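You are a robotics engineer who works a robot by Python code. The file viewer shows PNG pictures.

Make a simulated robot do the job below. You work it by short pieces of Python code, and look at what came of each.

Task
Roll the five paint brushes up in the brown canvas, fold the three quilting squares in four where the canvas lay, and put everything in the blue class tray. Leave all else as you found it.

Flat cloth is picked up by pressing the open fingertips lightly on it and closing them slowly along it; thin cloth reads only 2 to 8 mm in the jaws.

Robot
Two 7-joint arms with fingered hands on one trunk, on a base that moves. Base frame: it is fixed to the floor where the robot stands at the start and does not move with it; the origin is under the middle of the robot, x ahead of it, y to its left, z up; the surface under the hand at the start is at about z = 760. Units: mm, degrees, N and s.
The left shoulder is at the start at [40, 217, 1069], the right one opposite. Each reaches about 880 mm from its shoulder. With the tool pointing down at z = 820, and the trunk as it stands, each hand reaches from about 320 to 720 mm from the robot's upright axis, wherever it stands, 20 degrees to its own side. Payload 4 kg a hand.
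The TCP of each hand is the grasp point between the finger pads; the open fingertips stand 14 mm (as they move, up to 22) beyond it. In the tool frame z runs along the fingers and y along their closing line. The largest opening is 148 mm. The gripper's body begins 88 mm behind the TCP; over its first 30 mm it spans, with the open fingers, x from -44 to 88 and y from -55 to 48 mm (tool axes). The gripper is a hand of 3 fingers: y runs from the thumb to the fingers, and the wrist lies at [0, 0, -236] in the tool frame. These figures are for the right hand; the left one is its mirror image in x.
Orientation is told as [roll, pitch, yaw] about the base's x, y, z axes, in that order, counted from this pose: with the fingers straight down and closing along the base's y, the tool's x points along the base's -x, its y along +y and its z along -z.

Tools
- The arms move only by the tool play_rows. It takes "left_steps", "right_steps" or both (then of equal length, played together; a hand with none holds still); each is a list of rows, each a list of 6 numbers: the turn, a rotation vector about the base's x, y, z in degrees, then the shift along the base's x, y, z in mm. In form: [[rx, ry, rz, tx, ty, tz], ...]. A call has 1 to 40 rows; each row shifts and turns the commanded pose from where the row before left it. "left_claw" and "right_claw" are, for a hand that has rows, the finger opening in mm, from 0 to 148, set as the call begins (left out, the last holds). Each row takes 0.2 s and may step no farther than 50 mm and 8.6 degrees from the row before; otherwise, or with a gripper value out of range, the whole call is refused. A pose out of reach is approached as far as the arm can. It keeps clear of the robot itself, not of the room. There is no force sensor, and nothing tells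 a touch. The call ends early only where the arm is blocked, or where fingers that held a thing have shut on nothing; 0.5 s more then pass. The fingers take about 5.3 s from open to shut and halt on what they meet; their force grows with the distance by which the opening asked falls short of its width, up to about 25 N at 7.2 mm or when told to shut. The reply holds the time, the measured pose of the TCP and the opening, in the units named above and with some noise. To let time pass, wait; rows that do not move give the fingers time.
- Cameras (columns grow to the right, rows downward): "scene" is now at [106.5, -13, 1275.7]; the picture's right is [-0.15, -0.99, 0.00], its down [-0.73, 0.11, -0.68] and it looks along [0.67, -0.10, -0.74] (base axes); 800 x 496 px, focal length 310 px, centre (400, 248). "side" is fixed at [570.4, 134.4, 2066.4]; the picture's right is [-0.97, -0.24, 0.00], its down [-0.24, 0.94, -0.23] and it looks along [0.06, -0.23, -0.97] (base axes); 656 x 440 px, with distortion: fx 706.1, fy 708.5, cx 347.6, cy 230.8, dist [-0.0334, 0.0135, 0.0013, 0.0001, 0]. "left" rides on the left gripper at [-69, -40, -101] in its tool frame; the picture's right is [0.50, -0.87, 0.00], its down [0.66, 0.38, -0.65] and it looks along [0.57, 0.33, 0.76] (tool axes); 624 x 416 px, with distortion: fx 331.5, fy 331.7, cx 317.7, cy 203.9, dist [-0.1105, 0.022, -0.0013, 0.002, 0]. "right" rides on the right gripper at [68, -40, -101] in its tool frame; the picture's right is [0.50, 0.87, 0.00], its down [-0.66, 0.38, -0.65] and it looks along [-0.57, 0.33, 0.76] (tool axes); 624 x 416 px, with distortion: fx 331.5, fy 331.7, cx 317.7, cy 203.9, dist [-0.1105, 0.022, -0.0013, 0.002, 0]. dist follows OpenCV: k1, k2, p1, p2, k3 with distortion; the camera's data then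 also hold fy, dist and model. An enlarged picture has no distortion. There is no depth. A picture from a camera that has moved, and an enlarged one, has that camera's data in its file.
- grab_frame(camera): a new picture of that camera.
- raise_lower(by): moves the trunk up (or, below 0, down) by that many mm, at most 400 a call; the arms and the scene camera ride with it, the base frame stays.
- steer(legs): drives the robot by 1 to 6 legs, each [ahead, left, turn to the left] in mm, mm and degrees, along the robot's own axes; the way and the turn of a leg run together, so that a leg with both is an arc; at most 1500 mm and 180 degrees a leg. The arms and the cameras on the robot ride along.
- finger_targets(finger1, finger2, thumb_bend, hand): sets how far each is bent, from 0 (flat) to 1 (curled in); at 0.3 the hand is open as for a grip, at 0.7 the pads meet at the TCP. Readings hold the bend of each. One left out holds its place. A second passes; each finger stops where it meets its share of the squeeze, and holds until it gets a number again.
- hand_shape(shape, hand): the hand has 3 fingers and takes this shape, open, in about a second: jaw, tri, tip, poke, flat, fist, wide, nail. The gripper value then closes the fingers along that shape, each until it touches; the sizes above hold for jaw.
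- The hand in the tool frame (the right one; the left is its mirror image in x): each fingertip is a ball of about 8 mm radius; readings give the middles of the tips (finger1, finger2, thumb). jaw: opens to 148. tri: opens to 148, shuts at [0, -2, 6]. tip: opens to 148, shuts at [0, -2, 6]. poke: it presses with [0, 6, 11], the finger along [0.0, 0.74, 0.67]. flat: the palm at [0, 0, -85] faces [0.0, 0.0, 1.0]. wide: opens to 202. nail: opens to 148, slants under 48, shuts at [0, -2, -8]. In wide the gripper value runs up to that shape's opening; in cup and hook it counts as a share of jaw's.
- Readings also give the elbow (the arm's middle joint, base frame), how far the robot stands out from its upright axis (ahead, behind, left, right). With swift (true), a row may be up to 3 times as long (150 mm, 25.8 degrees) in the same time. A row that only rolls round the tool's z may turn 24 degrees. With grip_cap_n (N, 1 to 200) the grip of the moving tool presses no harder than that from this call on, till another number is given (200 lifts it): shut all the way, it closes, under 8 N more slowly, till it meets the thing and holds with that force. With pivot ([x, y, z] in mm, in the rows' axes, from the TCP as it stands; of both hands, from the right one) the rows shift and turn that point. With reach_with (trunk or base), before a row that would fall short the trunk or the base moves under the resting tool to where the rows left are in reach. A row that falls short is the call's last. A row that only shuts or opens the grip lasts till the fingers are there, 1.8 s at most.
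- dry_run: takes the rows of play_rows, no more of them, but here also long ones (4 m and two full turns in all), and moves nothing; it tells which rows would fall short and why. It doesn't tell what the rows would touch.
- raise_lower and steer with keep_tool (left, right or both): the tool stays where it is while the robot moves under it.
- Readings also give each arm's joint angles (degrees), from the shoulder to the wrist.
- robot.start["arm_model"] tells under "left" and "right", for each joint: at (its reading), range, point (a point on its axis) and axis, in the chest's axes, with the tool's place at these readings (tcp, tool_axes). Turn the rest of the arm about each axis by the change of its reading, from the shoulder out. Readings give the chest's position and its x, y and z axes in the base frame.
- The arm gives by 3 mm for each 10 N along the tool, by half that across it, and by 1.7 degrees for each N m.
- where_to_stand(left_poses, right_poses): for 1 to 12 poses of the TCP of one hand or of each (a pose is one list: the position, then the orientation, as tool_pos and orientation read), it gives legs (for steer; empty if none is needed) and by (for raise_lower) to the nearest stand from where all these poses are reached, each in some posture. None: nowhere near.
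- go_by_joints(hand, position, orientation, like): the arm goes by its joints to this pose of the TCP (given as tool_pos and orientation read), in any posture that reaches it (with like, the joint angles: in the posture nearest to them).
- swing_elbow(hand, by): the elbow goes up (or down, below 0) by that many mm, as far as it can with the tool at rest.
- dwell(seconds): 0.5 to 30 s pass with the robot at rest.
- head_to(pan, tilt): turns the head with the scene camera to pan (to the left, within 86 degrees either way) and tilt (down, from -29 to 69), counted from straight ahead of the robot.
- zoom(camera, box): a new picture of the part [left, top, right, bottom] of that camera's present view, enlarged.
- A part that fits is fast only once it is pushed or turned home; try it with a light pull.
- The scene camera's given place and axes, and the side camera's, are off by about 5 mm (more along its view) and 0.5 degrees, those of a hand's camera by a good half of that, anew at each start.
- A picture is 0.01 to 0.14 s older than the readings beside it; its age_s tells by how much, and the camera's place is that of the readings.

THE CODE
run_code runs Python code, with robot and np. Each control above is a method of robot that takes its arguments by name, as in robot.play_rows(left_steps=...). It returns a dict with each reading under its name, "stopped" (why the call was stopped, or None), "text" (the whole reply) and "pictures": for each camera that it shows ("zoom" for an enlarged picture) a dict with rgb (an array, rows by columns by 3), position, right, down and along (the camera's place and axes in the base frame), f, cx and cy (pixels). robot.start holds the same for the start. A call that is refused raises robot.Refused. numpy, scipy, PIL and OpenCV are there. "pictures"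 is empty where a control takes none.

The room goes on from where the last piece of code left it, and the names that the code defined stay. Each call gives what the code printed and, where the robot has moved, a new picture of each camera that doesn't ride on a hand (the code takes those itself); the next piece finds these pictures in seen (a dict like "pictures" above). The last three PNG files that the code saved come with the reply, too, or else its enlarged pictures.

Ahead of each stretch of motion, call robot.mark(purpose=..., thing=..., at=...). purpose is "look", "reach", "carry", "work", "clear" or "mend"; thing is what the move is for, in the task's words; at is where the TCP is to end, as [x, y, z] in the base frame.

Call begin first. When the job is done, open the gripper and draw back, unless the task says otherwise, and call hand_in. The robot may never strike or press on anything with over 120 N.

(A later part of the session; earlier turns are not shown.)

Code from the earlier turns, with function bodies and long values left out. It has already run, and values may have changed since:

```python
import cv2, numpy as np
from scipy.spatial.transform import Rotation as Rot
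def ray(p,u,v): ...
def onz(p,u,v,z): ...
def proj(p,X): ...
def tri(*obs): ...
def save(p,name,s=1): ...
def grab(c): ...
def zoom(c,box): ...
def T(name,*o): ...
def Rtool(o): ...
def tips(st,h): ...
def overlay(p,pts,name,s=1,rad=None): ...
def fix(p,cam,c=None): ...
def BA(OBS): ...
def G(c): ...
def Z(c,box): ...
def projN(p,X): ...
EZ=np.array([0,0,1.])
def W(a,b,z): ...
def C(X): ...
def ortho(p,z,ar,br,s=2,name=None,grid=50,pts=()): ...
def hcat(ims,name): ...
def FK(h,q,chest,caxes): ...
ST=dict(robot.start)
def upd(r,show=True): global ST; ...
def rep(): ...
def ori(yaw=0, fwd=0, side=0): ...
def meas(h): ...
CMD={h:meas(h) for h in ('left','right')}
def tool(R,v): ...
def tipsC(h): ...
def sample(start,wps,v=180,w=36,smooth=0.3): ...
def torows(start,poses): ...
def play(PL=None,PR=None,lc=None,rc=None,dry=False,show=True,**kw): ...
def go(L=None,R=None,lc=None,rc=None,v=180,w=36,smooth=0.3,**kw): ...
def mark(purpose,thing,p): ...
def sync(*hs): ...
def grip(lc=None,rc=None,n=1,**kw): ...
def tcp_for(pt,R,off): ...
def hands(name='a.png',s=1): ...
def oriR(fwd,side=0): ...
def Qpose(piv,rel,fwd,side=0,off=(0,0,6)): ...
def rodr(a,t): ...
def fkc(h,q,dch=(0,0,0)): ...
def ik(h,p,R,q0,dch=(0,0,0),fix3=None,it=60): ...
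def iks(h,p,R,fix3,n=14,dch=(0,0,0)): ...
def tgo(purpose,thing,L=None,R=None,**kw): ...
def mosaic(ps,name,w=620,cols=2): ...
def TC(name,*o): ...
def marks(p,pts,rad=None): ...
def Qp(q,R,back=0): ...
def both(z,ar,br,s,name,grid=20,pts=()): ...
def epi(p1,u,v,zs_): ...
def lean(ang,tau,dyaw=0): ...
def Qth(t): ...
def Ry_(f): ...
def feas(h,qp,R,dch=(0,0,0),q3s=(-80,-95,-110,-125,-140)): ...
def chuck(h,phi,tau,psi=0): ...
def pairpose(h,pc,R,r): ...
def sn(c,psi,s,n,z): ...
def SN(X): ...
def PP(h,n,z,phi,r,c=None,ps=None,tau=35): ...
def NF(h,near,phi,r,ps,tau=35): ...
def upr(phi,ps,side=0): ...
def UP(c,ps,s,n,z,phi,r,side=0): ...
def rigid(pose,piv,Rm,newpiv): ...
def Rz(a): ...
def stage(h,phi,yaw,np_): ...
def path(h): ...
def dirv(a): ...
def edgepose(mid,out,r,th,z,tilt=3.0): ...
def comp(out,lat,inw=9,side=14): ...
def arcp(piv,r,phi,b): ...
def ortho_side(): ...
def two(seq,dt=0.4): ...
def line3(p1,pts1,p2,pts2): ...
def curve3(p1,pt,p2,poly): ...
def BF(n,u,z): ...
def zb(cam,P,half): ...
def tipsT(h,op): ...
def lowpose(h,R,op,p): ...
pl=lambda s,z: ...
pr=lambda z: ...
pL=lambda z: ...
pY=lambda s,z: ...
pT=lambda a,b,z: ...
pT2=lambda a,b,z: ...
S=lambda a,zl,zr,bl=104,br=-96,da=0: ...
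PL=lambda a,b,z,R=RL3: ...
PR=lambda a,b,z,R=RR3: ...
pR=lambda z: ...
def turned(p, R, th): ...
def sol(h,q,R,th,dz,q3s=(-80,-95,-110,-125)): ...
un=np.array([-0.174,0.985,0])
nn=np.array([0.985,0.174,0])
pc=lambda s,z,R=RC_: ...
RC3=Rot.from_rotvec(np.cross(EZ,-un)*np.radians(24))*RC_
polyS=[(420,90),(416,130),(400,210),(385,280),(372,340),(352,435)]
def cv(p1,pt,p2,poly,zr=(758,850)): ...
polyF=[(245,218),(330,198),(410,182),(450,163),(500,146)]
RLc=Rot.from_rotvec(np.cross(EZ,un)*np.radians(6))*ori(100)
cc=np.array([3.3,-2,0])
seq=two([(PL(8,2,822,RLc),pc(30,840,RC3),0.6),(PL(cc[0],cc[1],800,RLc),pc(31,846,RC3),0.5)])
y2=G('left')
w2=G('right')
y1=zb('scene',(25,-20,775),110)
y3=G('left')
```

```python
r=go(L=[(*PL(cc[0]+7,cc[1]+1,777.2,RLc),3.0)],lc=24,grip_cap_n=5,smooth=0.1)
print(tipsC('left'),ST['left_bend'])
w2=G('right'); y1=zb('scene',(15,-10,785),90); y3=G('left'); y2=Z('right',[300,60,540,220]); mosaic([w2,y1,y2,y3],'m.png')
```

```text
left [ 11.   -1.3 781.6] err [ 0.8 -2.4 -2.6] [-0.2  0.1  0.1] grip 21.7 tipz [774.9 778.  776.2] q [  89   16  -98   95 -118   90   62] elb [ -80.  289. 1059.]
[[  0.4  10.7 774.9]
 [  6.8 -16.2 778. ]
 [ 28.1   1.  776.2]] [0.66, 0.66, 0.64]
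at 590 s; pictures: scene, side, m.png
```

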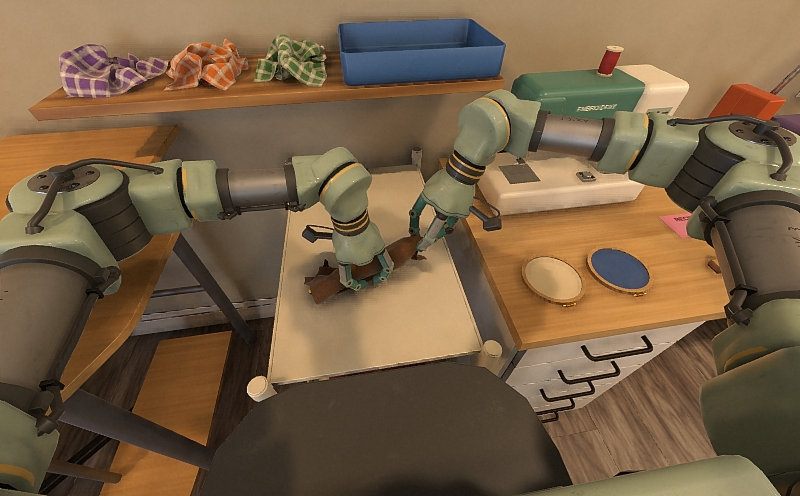

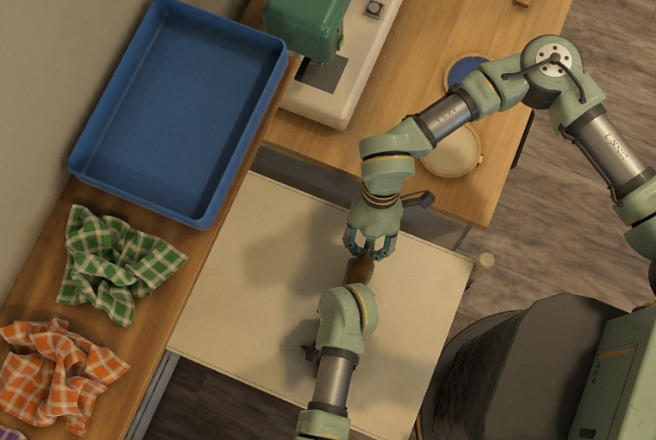

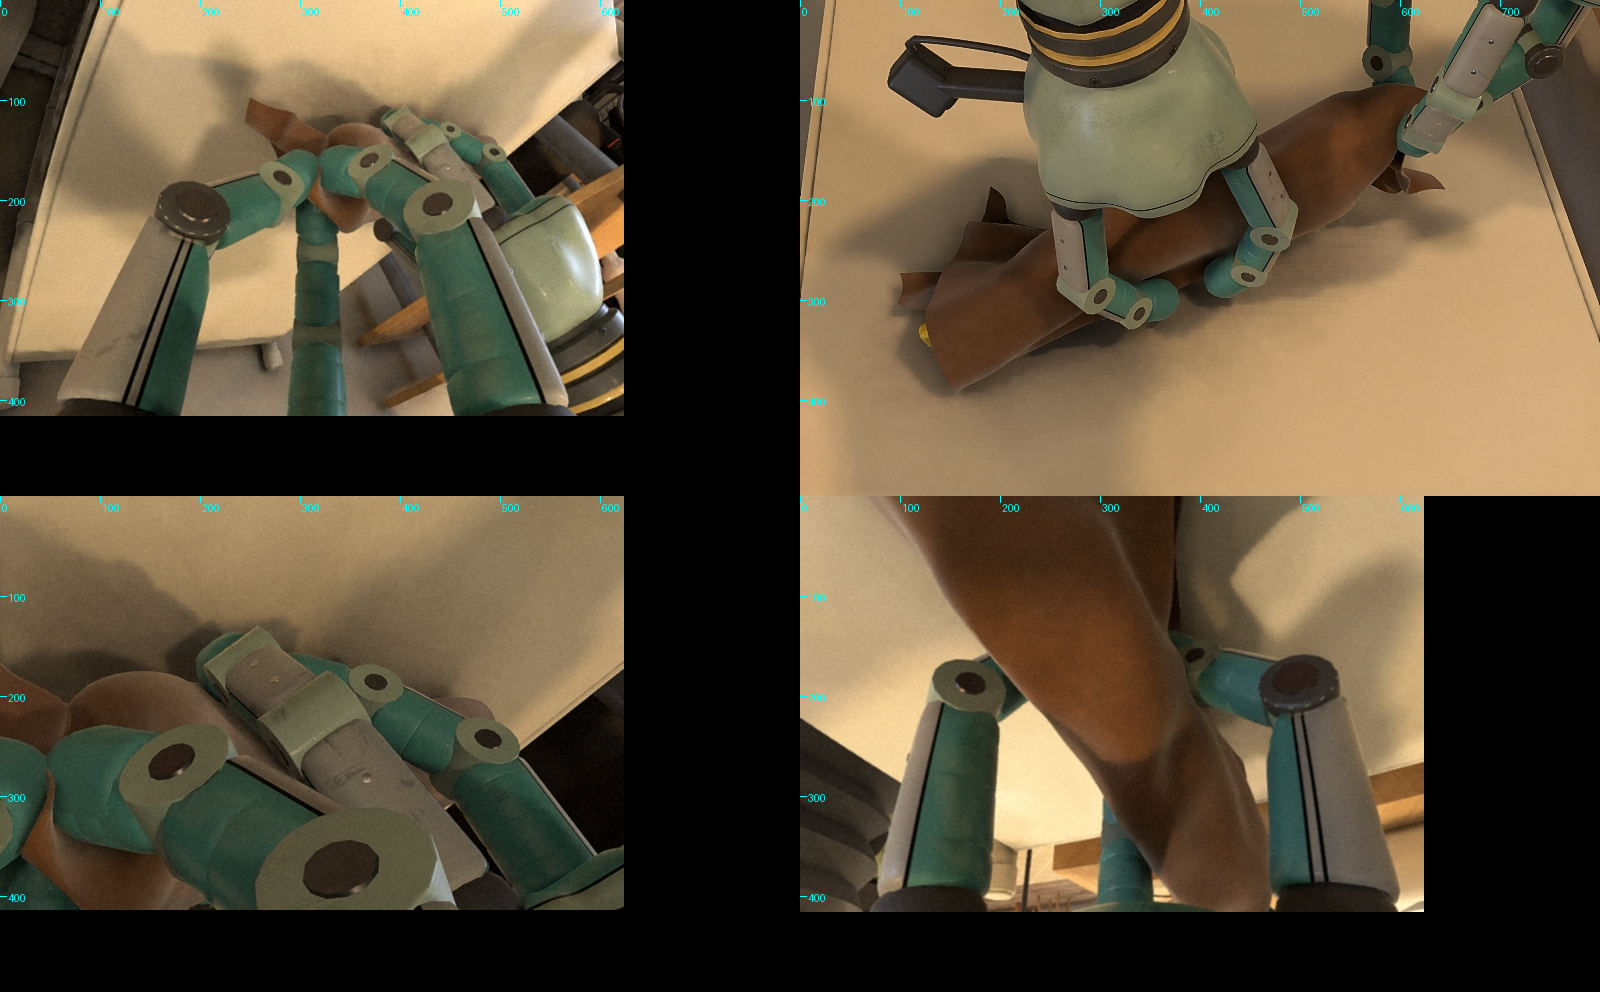

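```python
RLd=ori(100)
cd=np.array([10.3,-1])
seq=two([(PL(cd[0],cd[1],795,RLc),pc(28,846,RC3),0.6),(PL(cd[0],cd[1],815,RLd),pc(24,847,RC3),0.7)])
r=tgo('carry','rolled canvas',**seq,smooth=0.2)
print(tipsC('left'))
w2=G('right'); y1=zb('scene',(15,-10,820),110); y3=G('left'); y2=zb('side',(15,-10,820),100); mosaic([w2,y1,y2,y3],'m.png')
```

```text
left [ 10.9  -2.  819.4] err [ 0.6 -2.5 -2.6] [-0.  -0.   0.1] grip 21.8 tipz [814.4 813.4 814. ] q [  95   12 -100   91 -115   98   59] elb [ -77.  263. 1097.]
right [  24.6 -116.8  851.6] err [-1.9  1.  -0.9] [-0.3 -0.1 -0.2] grip 0.0 tipz [847.4 848.  842.3] q [ 93  40 -94  97 -96  83 110] elb [-140. -426. 1082.]
[[ -0.9  11.6 814.4]
 [  6.4 -16.9 813.4]
 [ 29.6   1.3 814. ]]
at 593 s; pictures: scene, side, m.png
```

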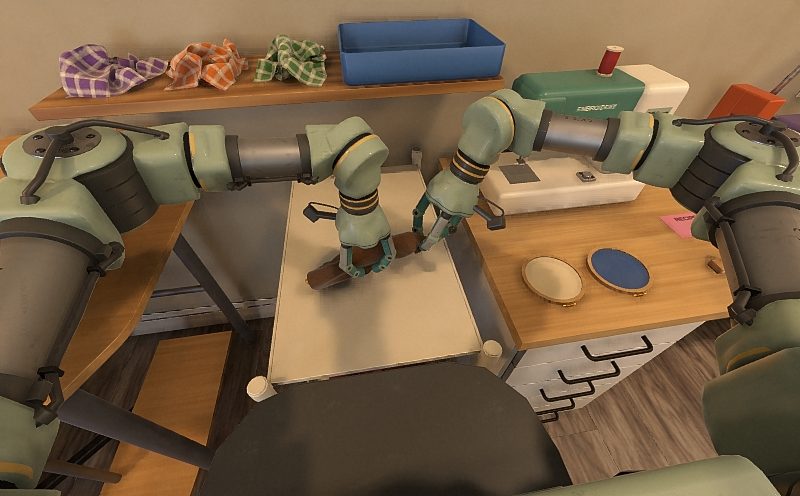

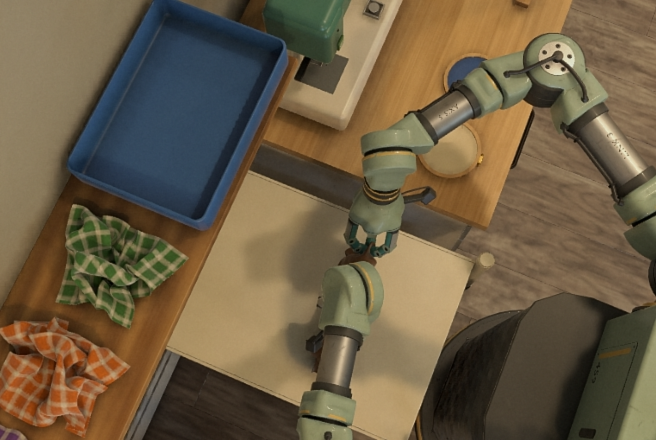

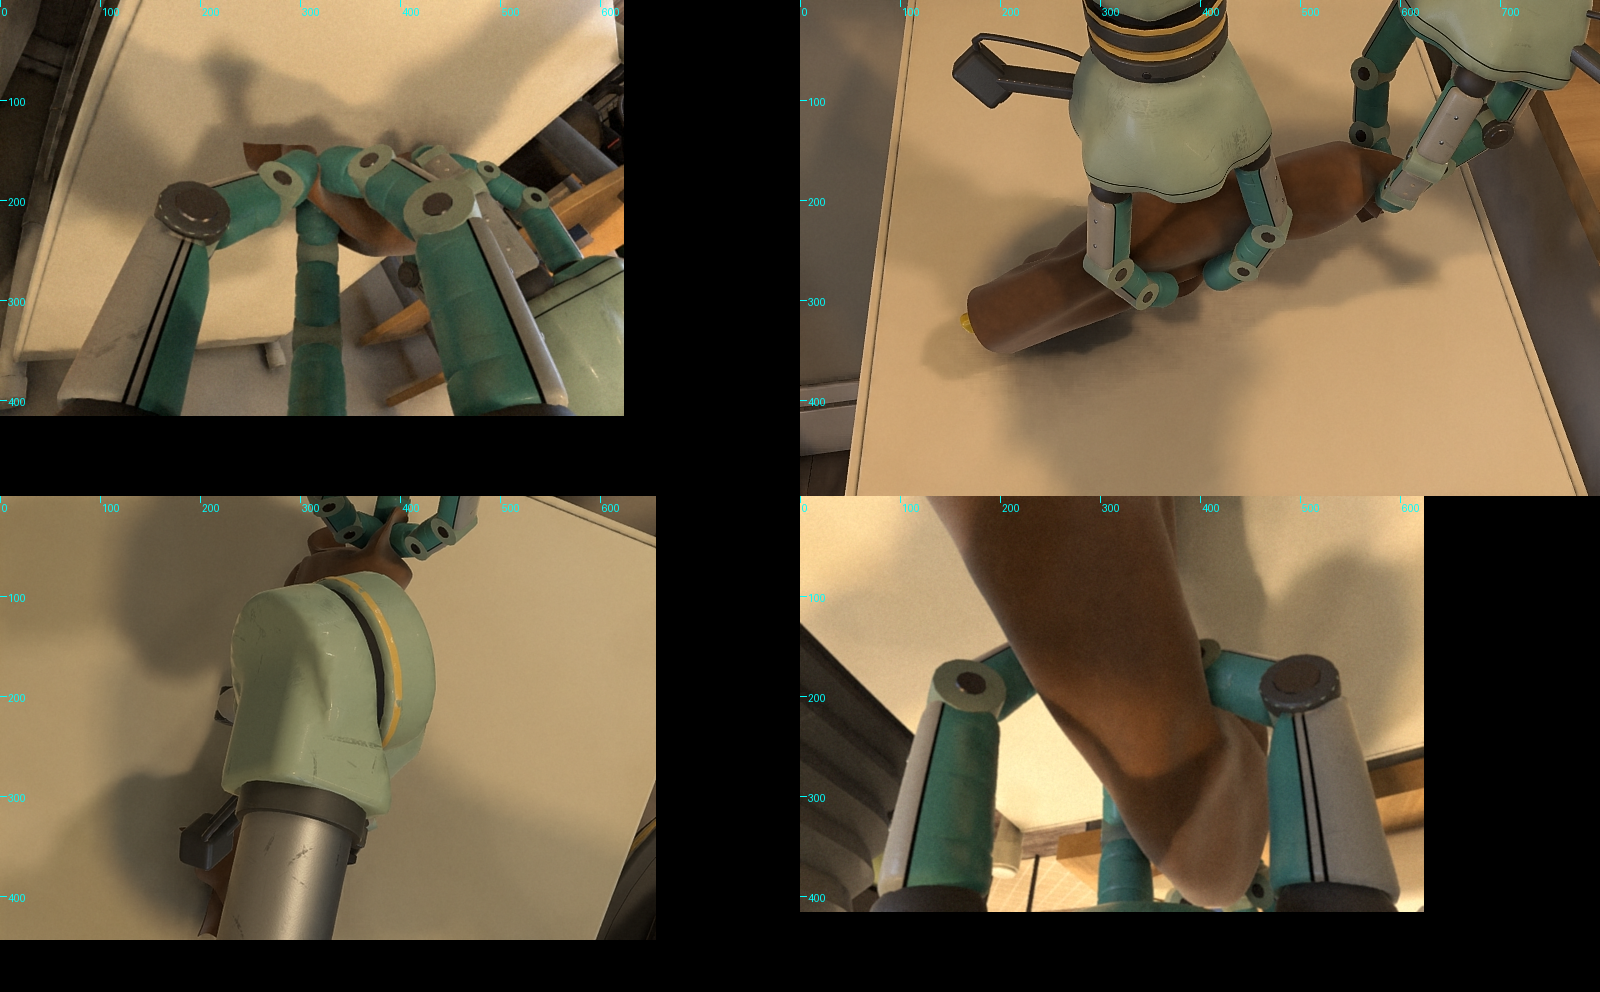

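```python
y1=zb('scene',(0,85,810),44); y2=zb('side',(0,95,810),44); y3=zb('scene',(25,-85,845),44); y4=Z('right',[220,100,520,300]); mosaic([y1,y2,y3,y4],'m.png')
```

```text
at 593 s; pictures: m.png
```

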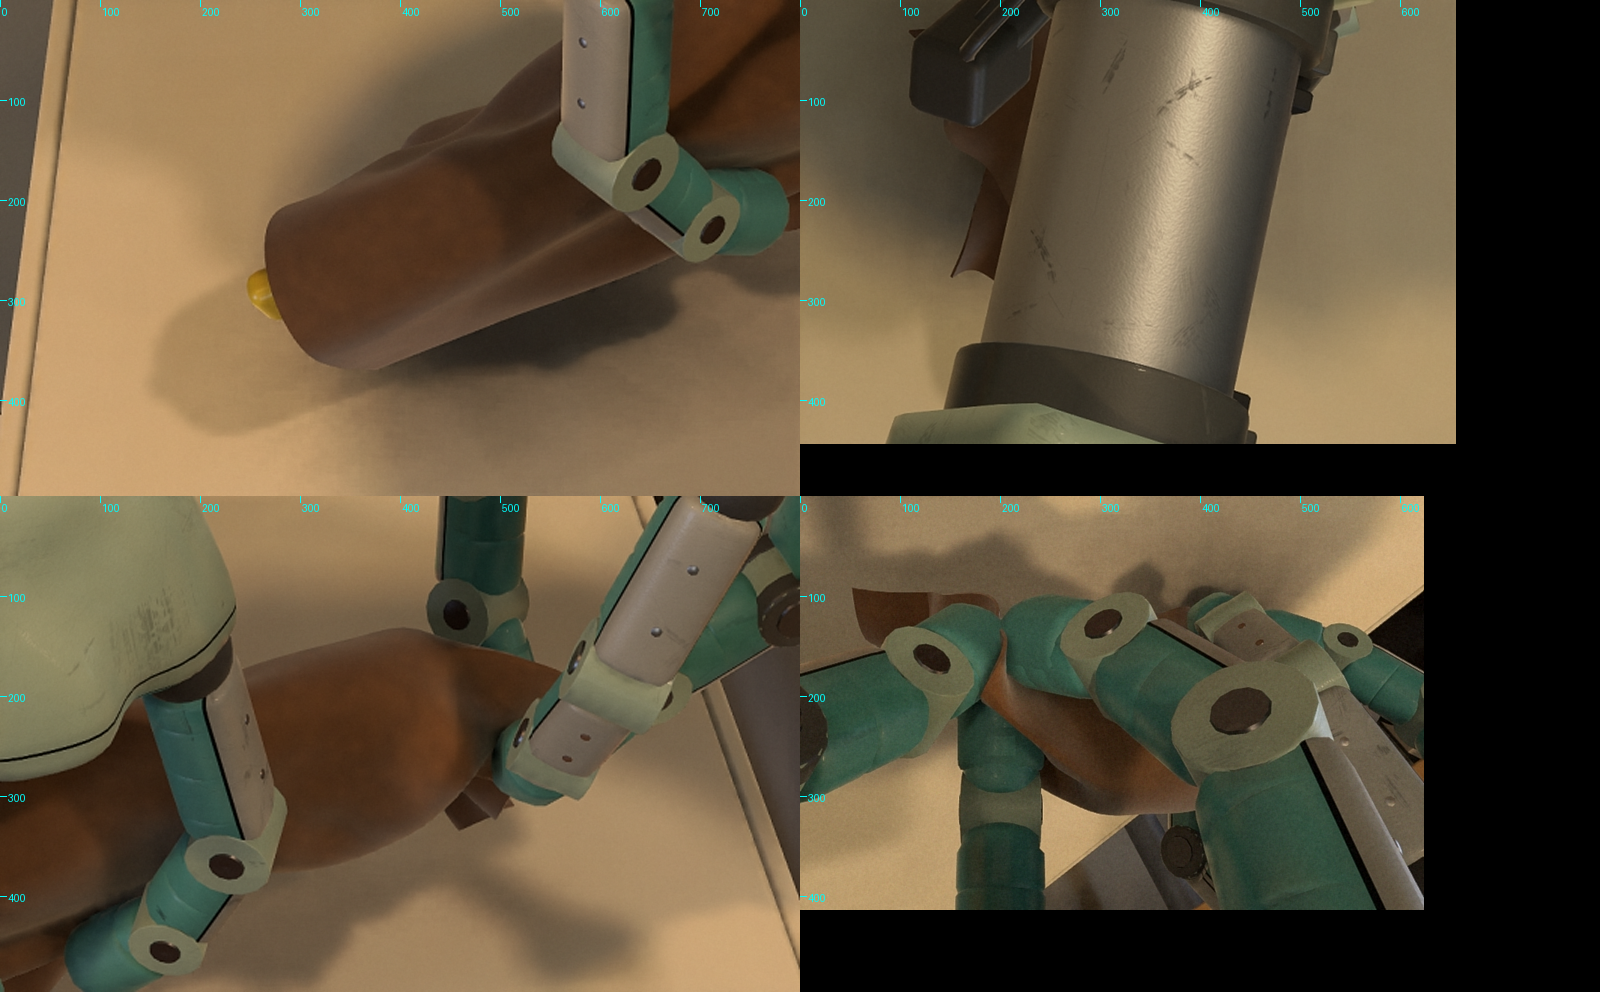

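```python
for z in (800,815,830,845): print(z,'Lend',C(onz(y1,272,280,z)),'yel',C(onz(y1,252,293,z)))
for z in (835,850,865): print(z,'Rend',C(onz(y3,450,220,z)),'top',C(onz(y3,410,133,z)))
s2=zb('side',(25,-85,845),40); save(s2,'z.png')
L=G('left'); 
def roll_overlay(p,P0,P1,name,s=1):
    overlay(p,[W(*[float(x) for x in (np.array(P0)*(1-t)+np.array(P1)*t)]) for t in np.linspace(0,1,9)],name,s,rad=20)
roll_overlay(L,(0,100,825),(33,-90,850),'o.png',1.5)
```

```text
800 Lend [  4.1 114.1 800. ] yel [  1.3 118.1 800. ]
815 Lend [ -7.8 110.3 815. ] yel [-10.6 114.1 815. ]
830 Lend [-19.7 106.4 830. ] yel [-22.4 110.2 830. ]
845 Lend [-31.6 102.5 845. ] yel [-34.2 106.2 845. ]
835 Rend [ 42.1 -98.9 835. ] top [ 70.3 -94.8 835. ]
850 Rend [ 28.  -95.9 850. ] top [ 55.2 -91.9 850. ]
865 Rend [ 13.8 -92.8 865. ] top [ 40.1 -89.  865. ]
at 593 s; pictures: z.png, o.png
```

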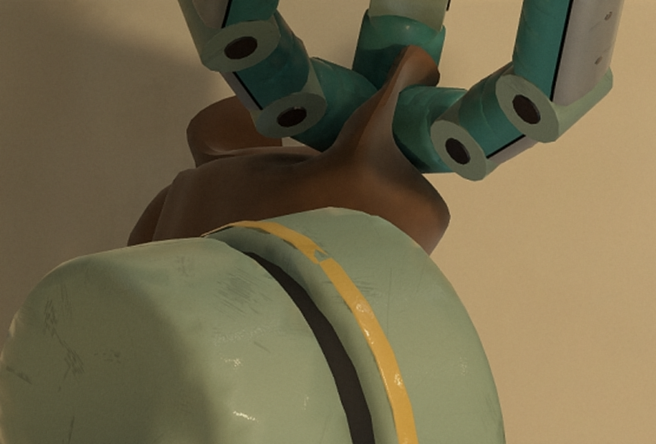

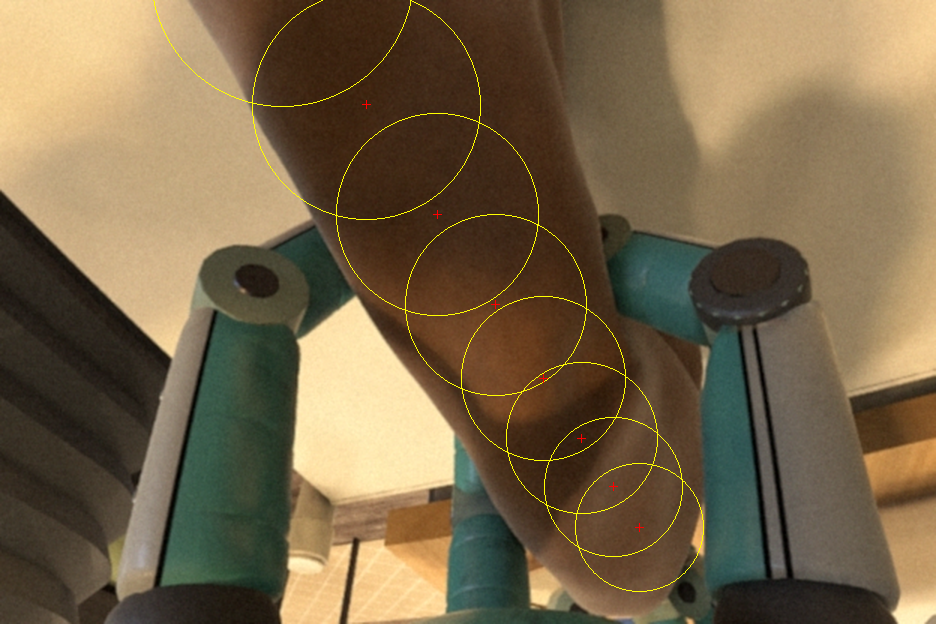

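```python
piv=np.array([17.,0,840])
def cr(t,s,newpiv,base=None):
    Rm=Rot.from_rotvec(nn*np.radians(s))*Rot.from_rotvec(-un*np.radians(t))
    return rigid(base or cradle0,piv,Rm,newpiv)
cradle0=CMD['left']
p=cr(30,6,piv+[0,0,4]); print(tool(p[1],(0,0,1)))
RC4=Rot.from_rotvec(-un*np.radians(10))*RC3
seq=two([(cr(15,3,piv+[0,0,2]),pc(22,840,RC3),0.6),(cr(30,6,piv+[0,0,4]),pc(20,834,RC4),0.6)])
r=tgo('carry','rolled canvas',**seq,smooth=0.2)
print(tipsC('left'))
w2=G('right'); y1=zb('scene',(15,-10,830),110); y3=G('left'); y2=zb('side',(15,-10,830),100); mosaic([w2,y1,y2,y3],'m.png')
```

```text
[ 0.5  0.2 -0.9]
left [ 20.1   1.6 823.7] err [ 0.4 -2.6 -1.7] [-0.2 -0.  -0.2] grip 21.8 tipz [814.8 813.2 828.5] q [ 102    5 -112  109 -142  101   84] elb [ -79.  220. 1137.]
right [  24.3 -121.3  839.1] err [-1.9  0.6 -0.3] [-0.3  0.3 -0.2] grip 0.0 tipz [833.6 836.9 829.9] q [  90   45  -93  106 -103   74  117] elb [-159. -450. 1069.]
[[ 13.2  16.5 814.8]
 [ 18.  -13.1 813.2]
 [ 39.1   4.3 828.5]]
at 596 s; pictures: scene, side, m.png
```

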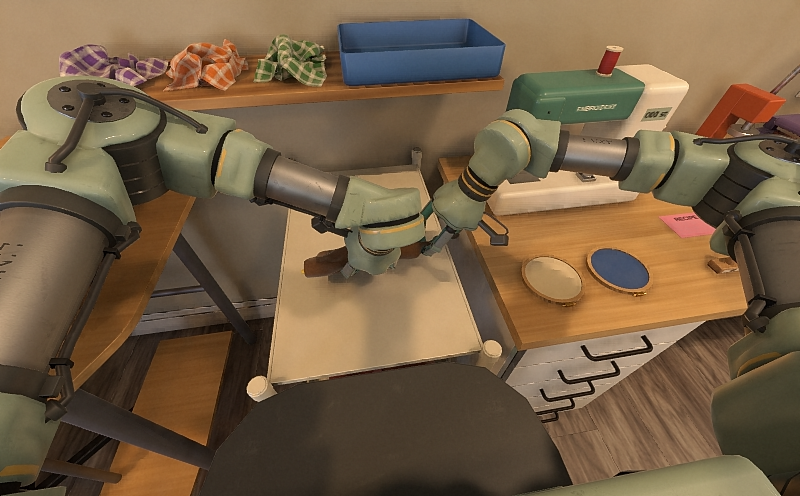

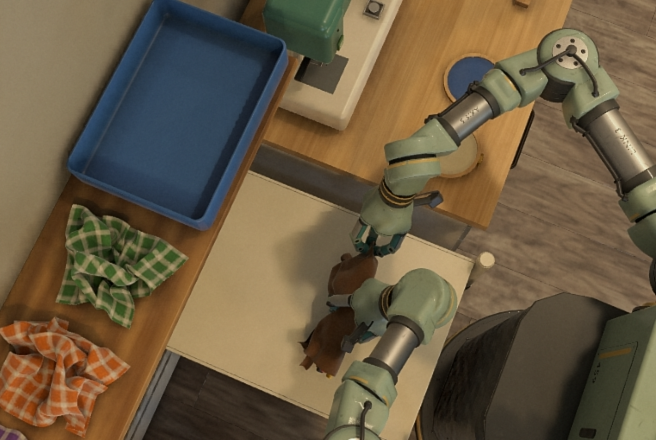

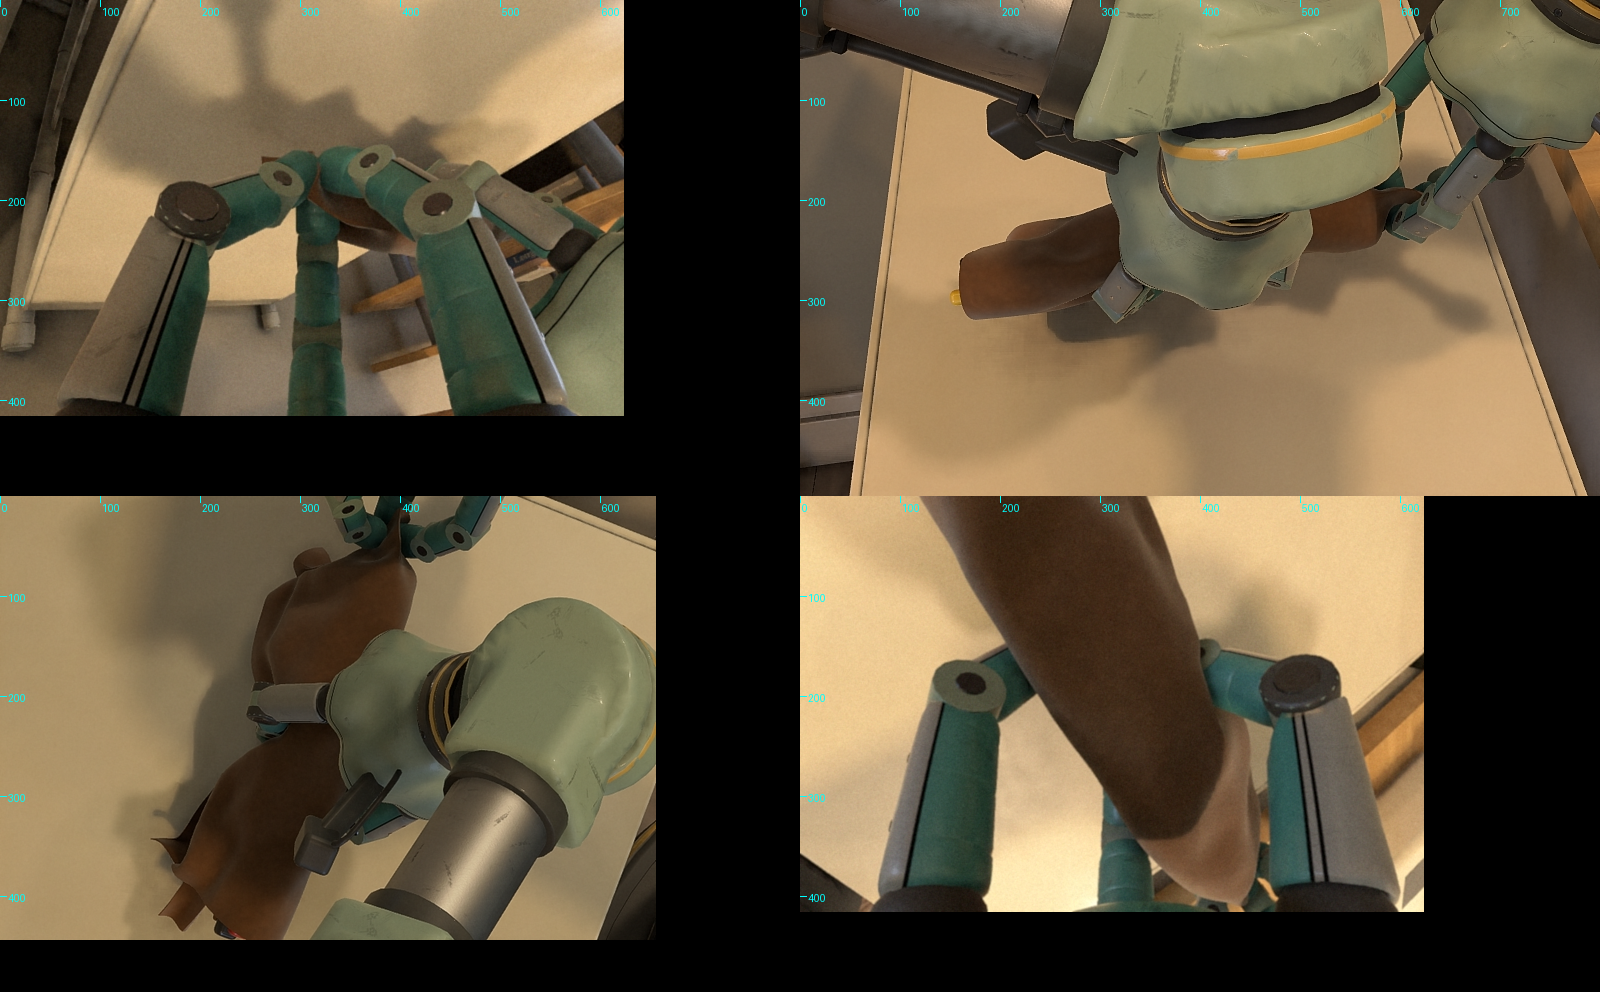

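```python
y1=zb('scene',(5,85,835),44); y2=zb('side',(15,95,835),40); y3=zb('side',(25,-85,845),40); mosaic([y1,y2,y3],'m.png')
```

```text
at 599 s; pictures: m.png
```

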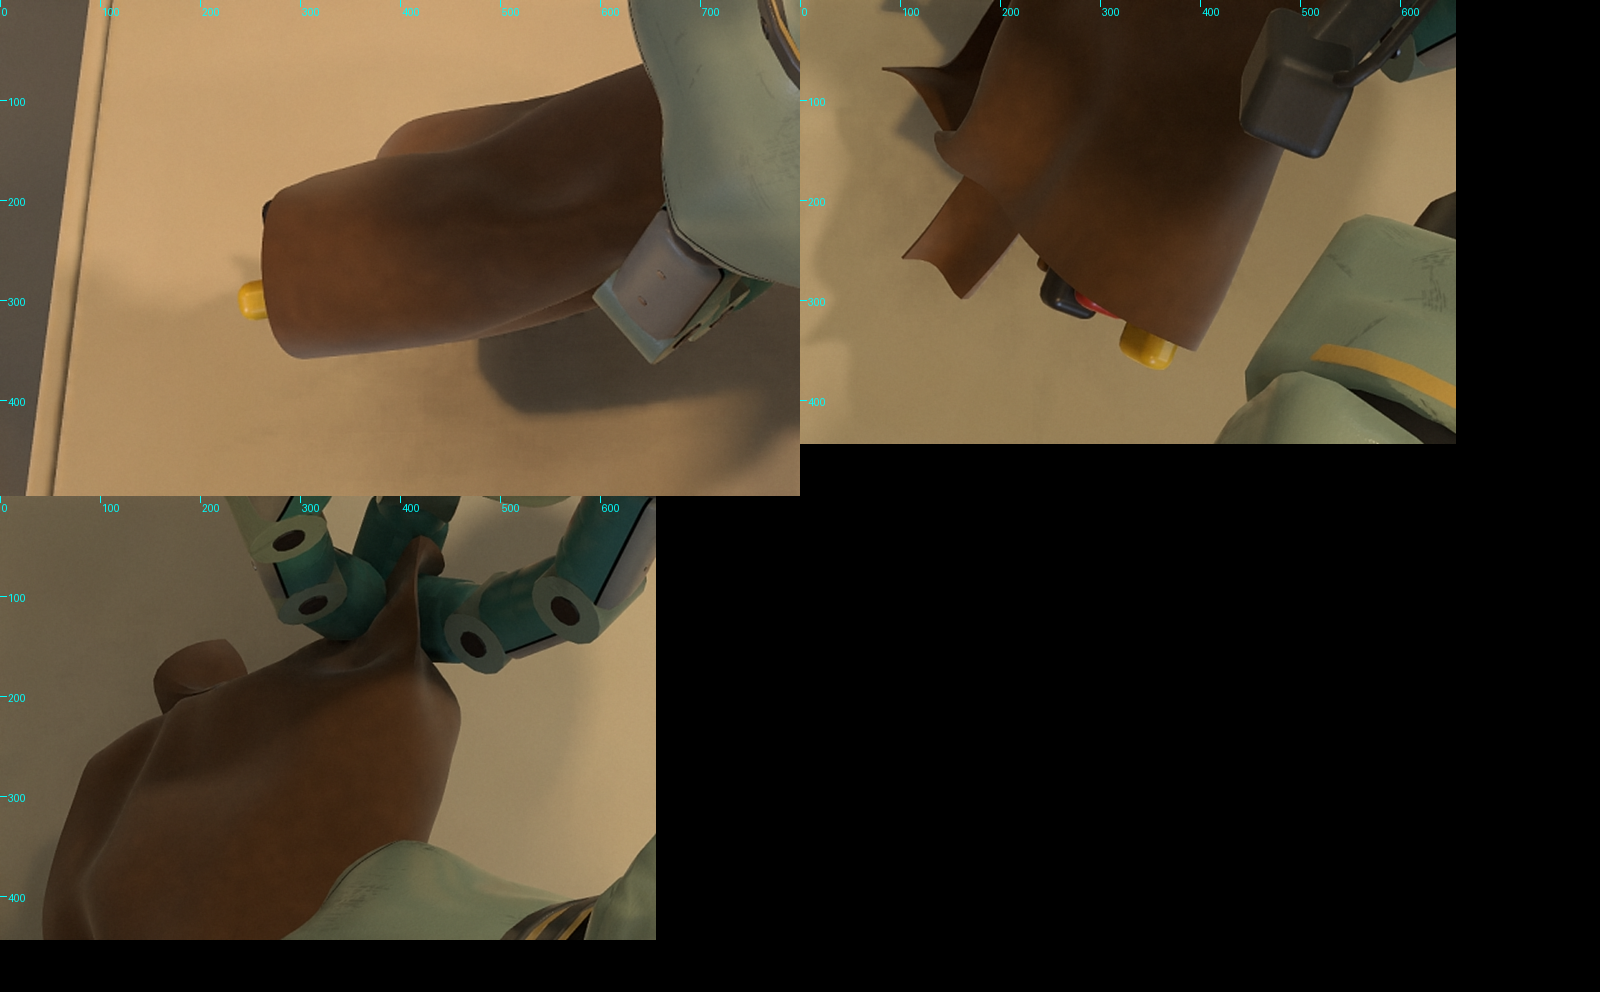

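```python
TC('yel',(y1,242,300),(y2,348,362)); TC('blk',(y1,264,212),(y2,262,309))
for z in (780,795,810,825):
    print(z,[C(onz(y2,*uv,z)) for uv in [(103,258),(163,298),(83,68),(135,138)]])
    print('   scene px',[np.round(proj(y1,onz(y2,*uv,z))) for uv in [(103,258),(163,298),(83,68),(135,138)]])
print('outer edge',[C(onz(y2,*uv,850)) for uv in [(218,235),(280,290),(395,350)]])
```

```text
yel [  0.8 118.5 830.4] [0.2, 0.2]
blk [ 21.7 115.3 832.6] [0.6, 0.6]
780 [array([ 60.6, 118.2, 780. ]), array([ 45.1, 121. , 780. ]), array([ 81.3,  82.3, 780. ]), array([ 64.6,  91.8, 780. ])]
   scene px [array([312., 234.]), array([296., 288.]), array([471., 149.]), array([429., 208.])]
795 [array([ 59.4, 118.5, 795. ]), array([ 44. , 121.2, 795. ]), array([ 79.9,  83. , 795. ]), array([ 63.4,  92.4, 795. ])]
   scene px [array([296., 196.]), array([279., 249.]), array([457., 111.]), array([414., 169.])]
810 [array([ 58.2, 118.8, 810. ]), array([ 43. , 121.5, 810. ]), array([ 78.4,  83.7, 810. ]), array([ 62.1,  93. , 810. ])]
   scene px [array([279., 156.]), array([262., 209.]), array([442.,  72.]), array([398., 130.])]
825 [array([ 57. , 119.1, 825. ]), array([ 42. , 121.7, 825. ]), array([ 77. ,  84.4, 825. ]), array([ 60.9,  93.6, 825. ])]
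   scene px [array([262., 114.]), array([245., 167.]), array([426.,  31.]), array([382.,  88.])]
outer edge [array([ 35., 106., 850.]), array([ 18.7, 111.2, 850. ]), array([ -7.9, 113.1, 850. ])]
at 599 s; pictures: none, as the robot has not moved
```

```python
sh=np.array([-32.,0,0])
def pcs(s,z,da,R=RC3):
    p=pc(s,z,R); return (p[0]+np.array([da,0,0]),p[1])
seq=two([(cr(14,2,piv+[-14,0,-6]),pcs(22,833,-13),0.6),(cr(0,-2,piv+[-28,0,-22]),pcs(24,833,-27),0.7),(cr(0,-5,piv+[-34,0,-39]),pcs(26,834,-33),0.6)])
r=tgo('mend','rolled canvas',**seq,smooth=0.2)
print(tipsC('left'))
w2=G('right'); y1=zb('scene',(-10,0,790),110); y3=G('left'); y2=zb('side',(-10,0,790),100); mosaic([w2,y1,y2,y3],'m.png')
```

```text
left [-22.9  -2.7 781.1] err [ 0.6 -1.7 -1.8] [ 0.  0. -0.] grip 21.8 tipz [773.9 776.9 775.7] q [  90   16  -99  102 -120   90   69] elb [ -80.  290. 1064.]
right [  -7.9 -115.6  838.9] err [-1.   0.2 -0.6] [-0.3  0.  -0.2] grip 0.0 tipz [834.7 835.3 829.6] q [ 92  43 -96 105 -97  79 117] elb [-150. -441. 1079.]
[[-35.3  10.7 773.9]
 [-28.5 -19.5 776.9]
 [ -4.1   0.1 775.7]]
at 605 s; pictures: scene, side, m.png
```

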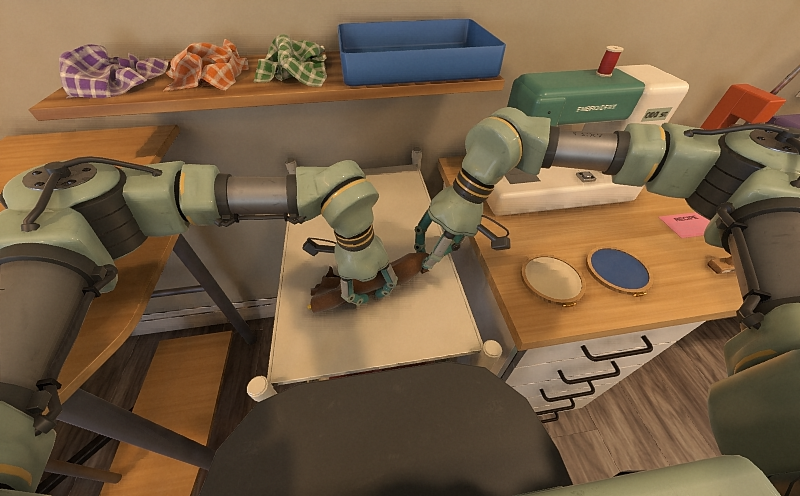

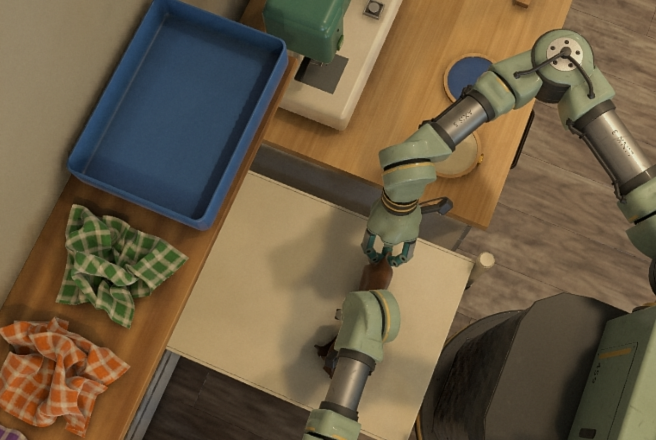

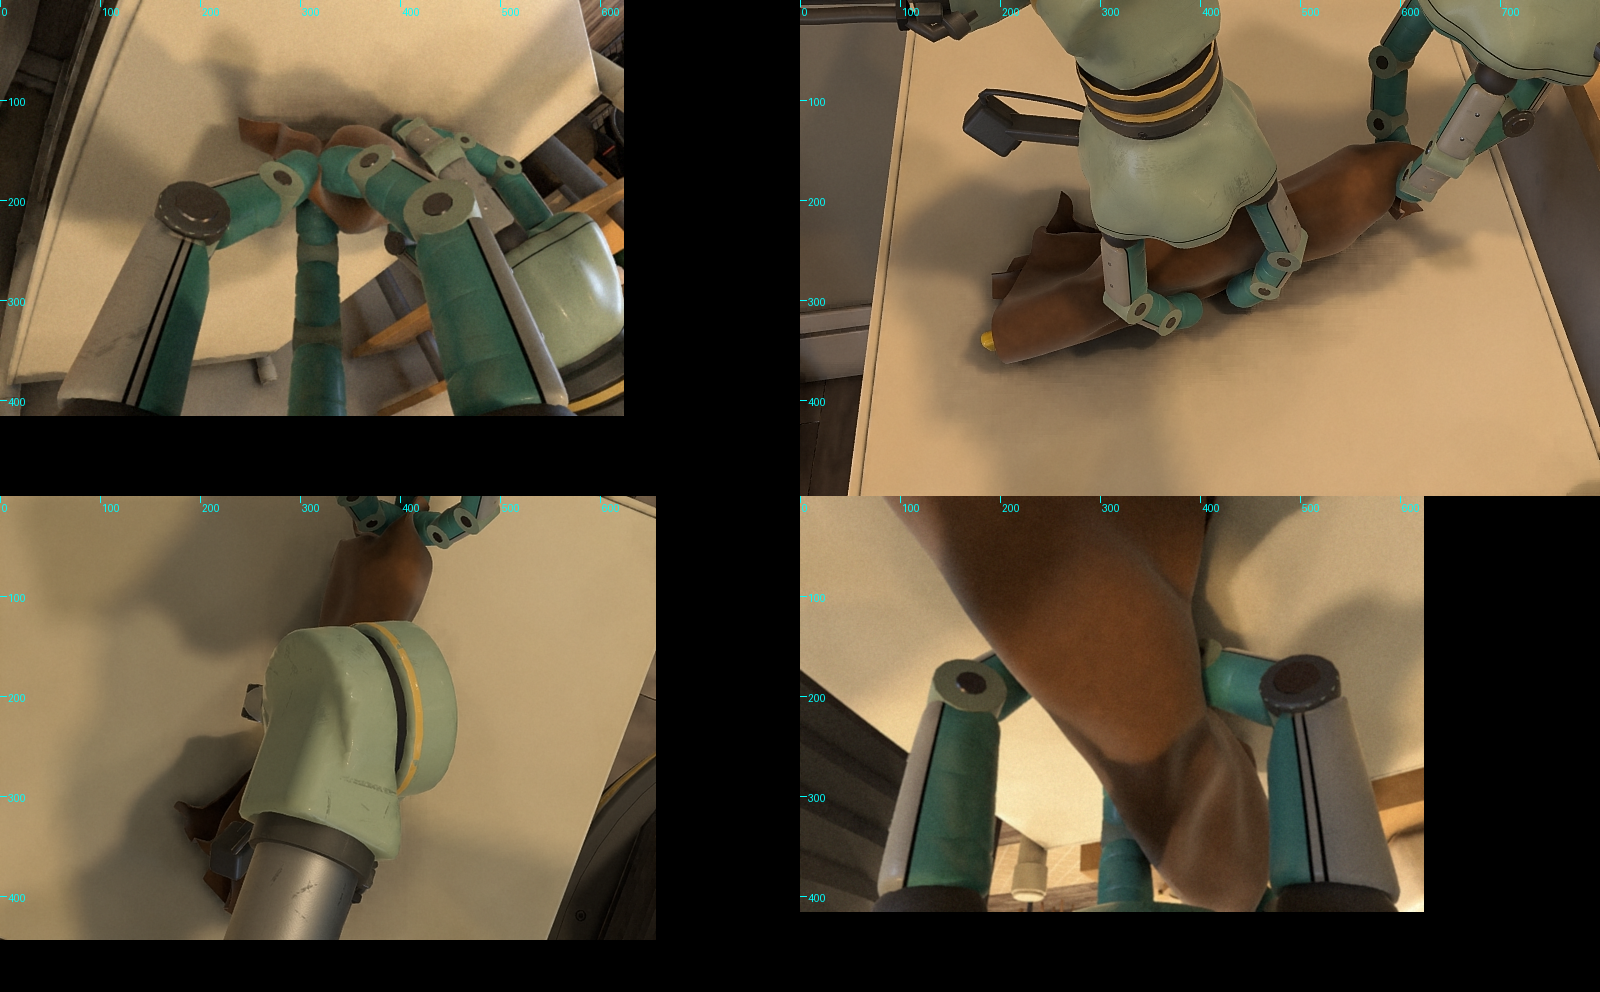

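```python
p0=CMD['left']
r=tgo('mend','rolled canvas',L=[(p0[0]+np.array([-6,-1,0]),p0[1],7)],lc=92,grip_cap_n=200,smooth=0.1)
RLm=Rot.from_rotvec(np.cross(EZ,dirv(100))*np.radians(24))*ori(130)
r=tgo('mend','inner flap of the canvas',L=[(p0[0]+np.array([-6,4,62]),p0[1],90),(PL(-20,70,850,RLm)[0],RLm),PL(-10,142,822,RLm)],v=130)
r=grip(lc=30)
y1=zb('scene',(-10,40,780),90); y3=G('left'); y2=zb('side',(-10,30,780),90); y4=Z('left',[200,40,560,280]); mosaic([y3,y1,y2,y4],'m.png')
```

```text
left [-28.7  -3.7 780.9] err [ 0.8 -1.7 -2. ] [-0.1 -0.1  0.1] grip 91.7 tipz [770.1 779.5 775.1] q [  90   16  -99  103 -120   91   71] elb [ -80.  290. 1063.]
left [-10.4 144.3 826.8] err [ 0.  -1.7 -1.7] [ 0.2 -0.   0.3] grip 91.7 tipz [809.6 843.4 810.3] q [  82   49  -83  114 -112   82   80] elb [-180.  475. 1036.]
left [-10.3 144.5 826.5] err [ 0.1 -1.4 -2. ] [ 0.2 -0.   0.3] grip 29.1 tipz [817.6 830.1 816.8] q [  82   49  -83  114 -112   82   80] elb [-180.  475. 1036.]
at 612 s; pictures: scene, side, m.png
```

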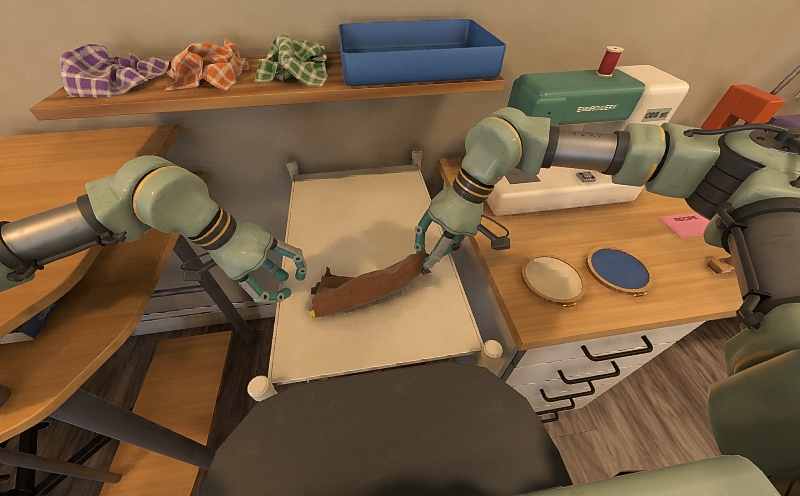

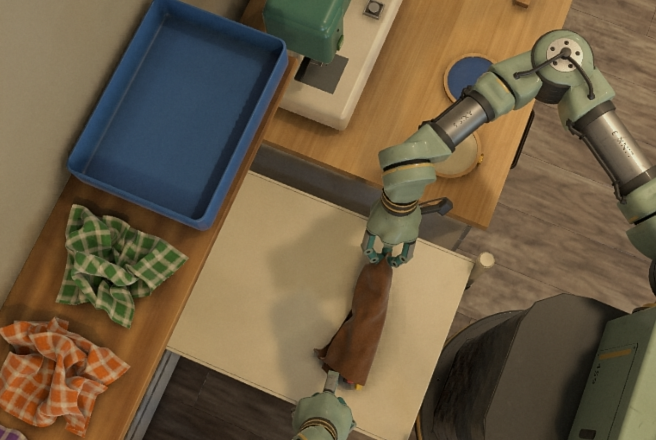

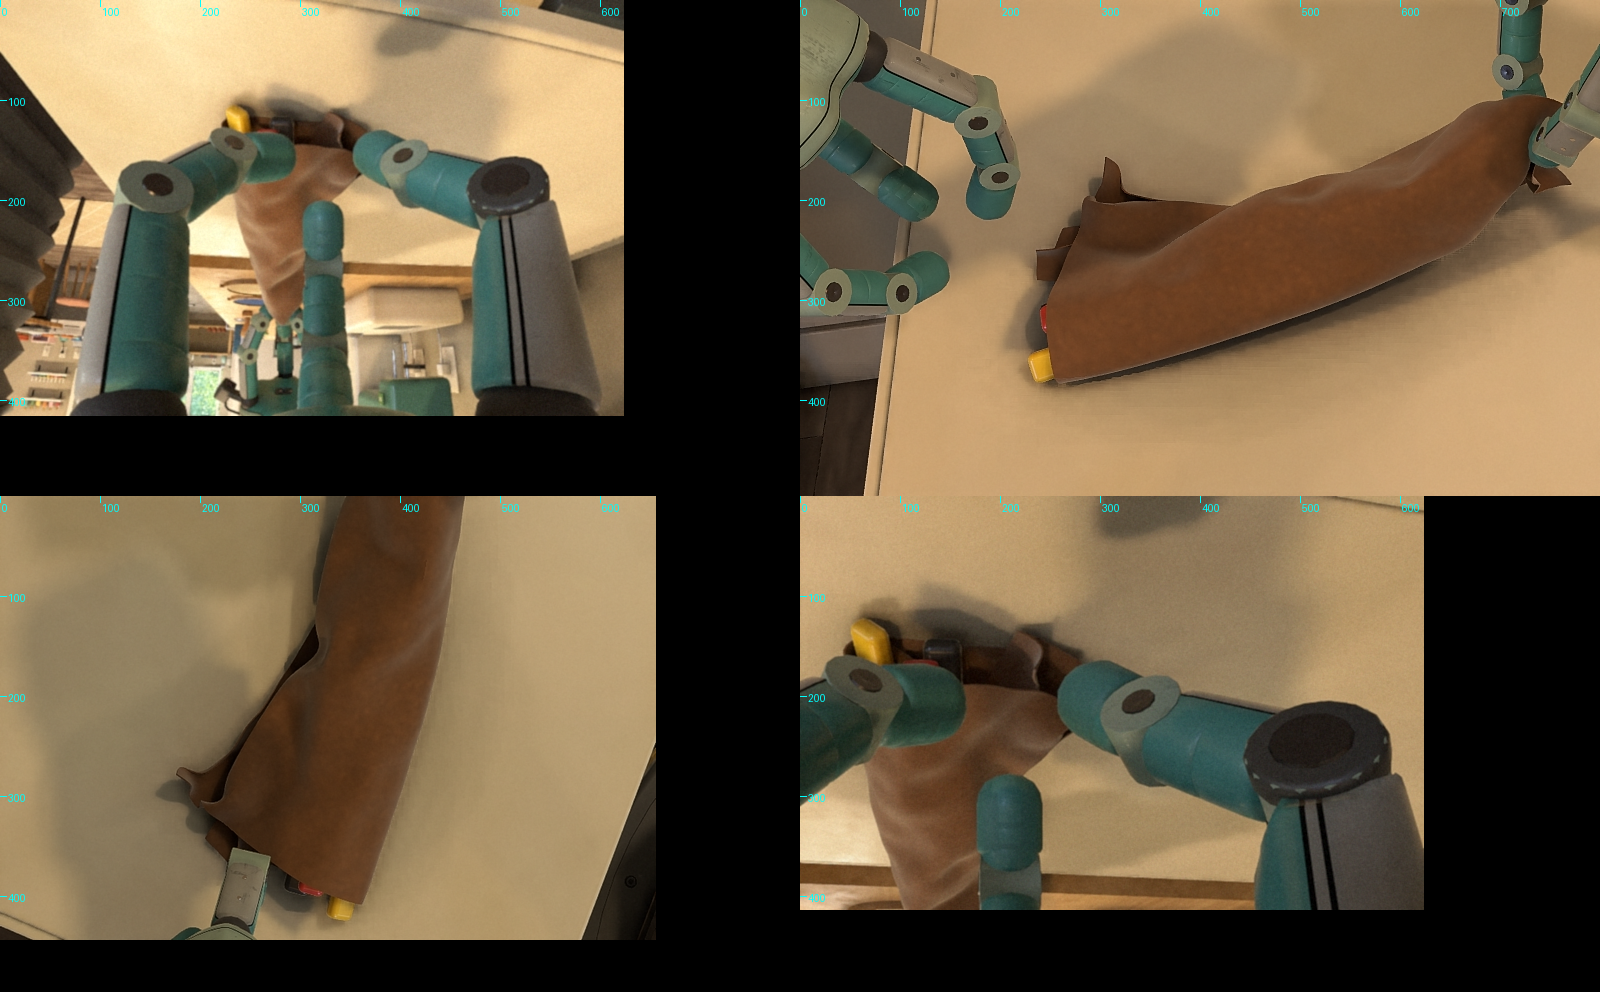

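```python
y4=Z('left',[210,85,390,205]); y1=zb('scene',(-5,100,775),36); y2=zb('side',(-5,100,775),36); y3=zb('right',(-5,60,775),90); mosaic([y4,y1,y2,y3],'m.png')
```

```text
at 612 s; pictures: m.png
```

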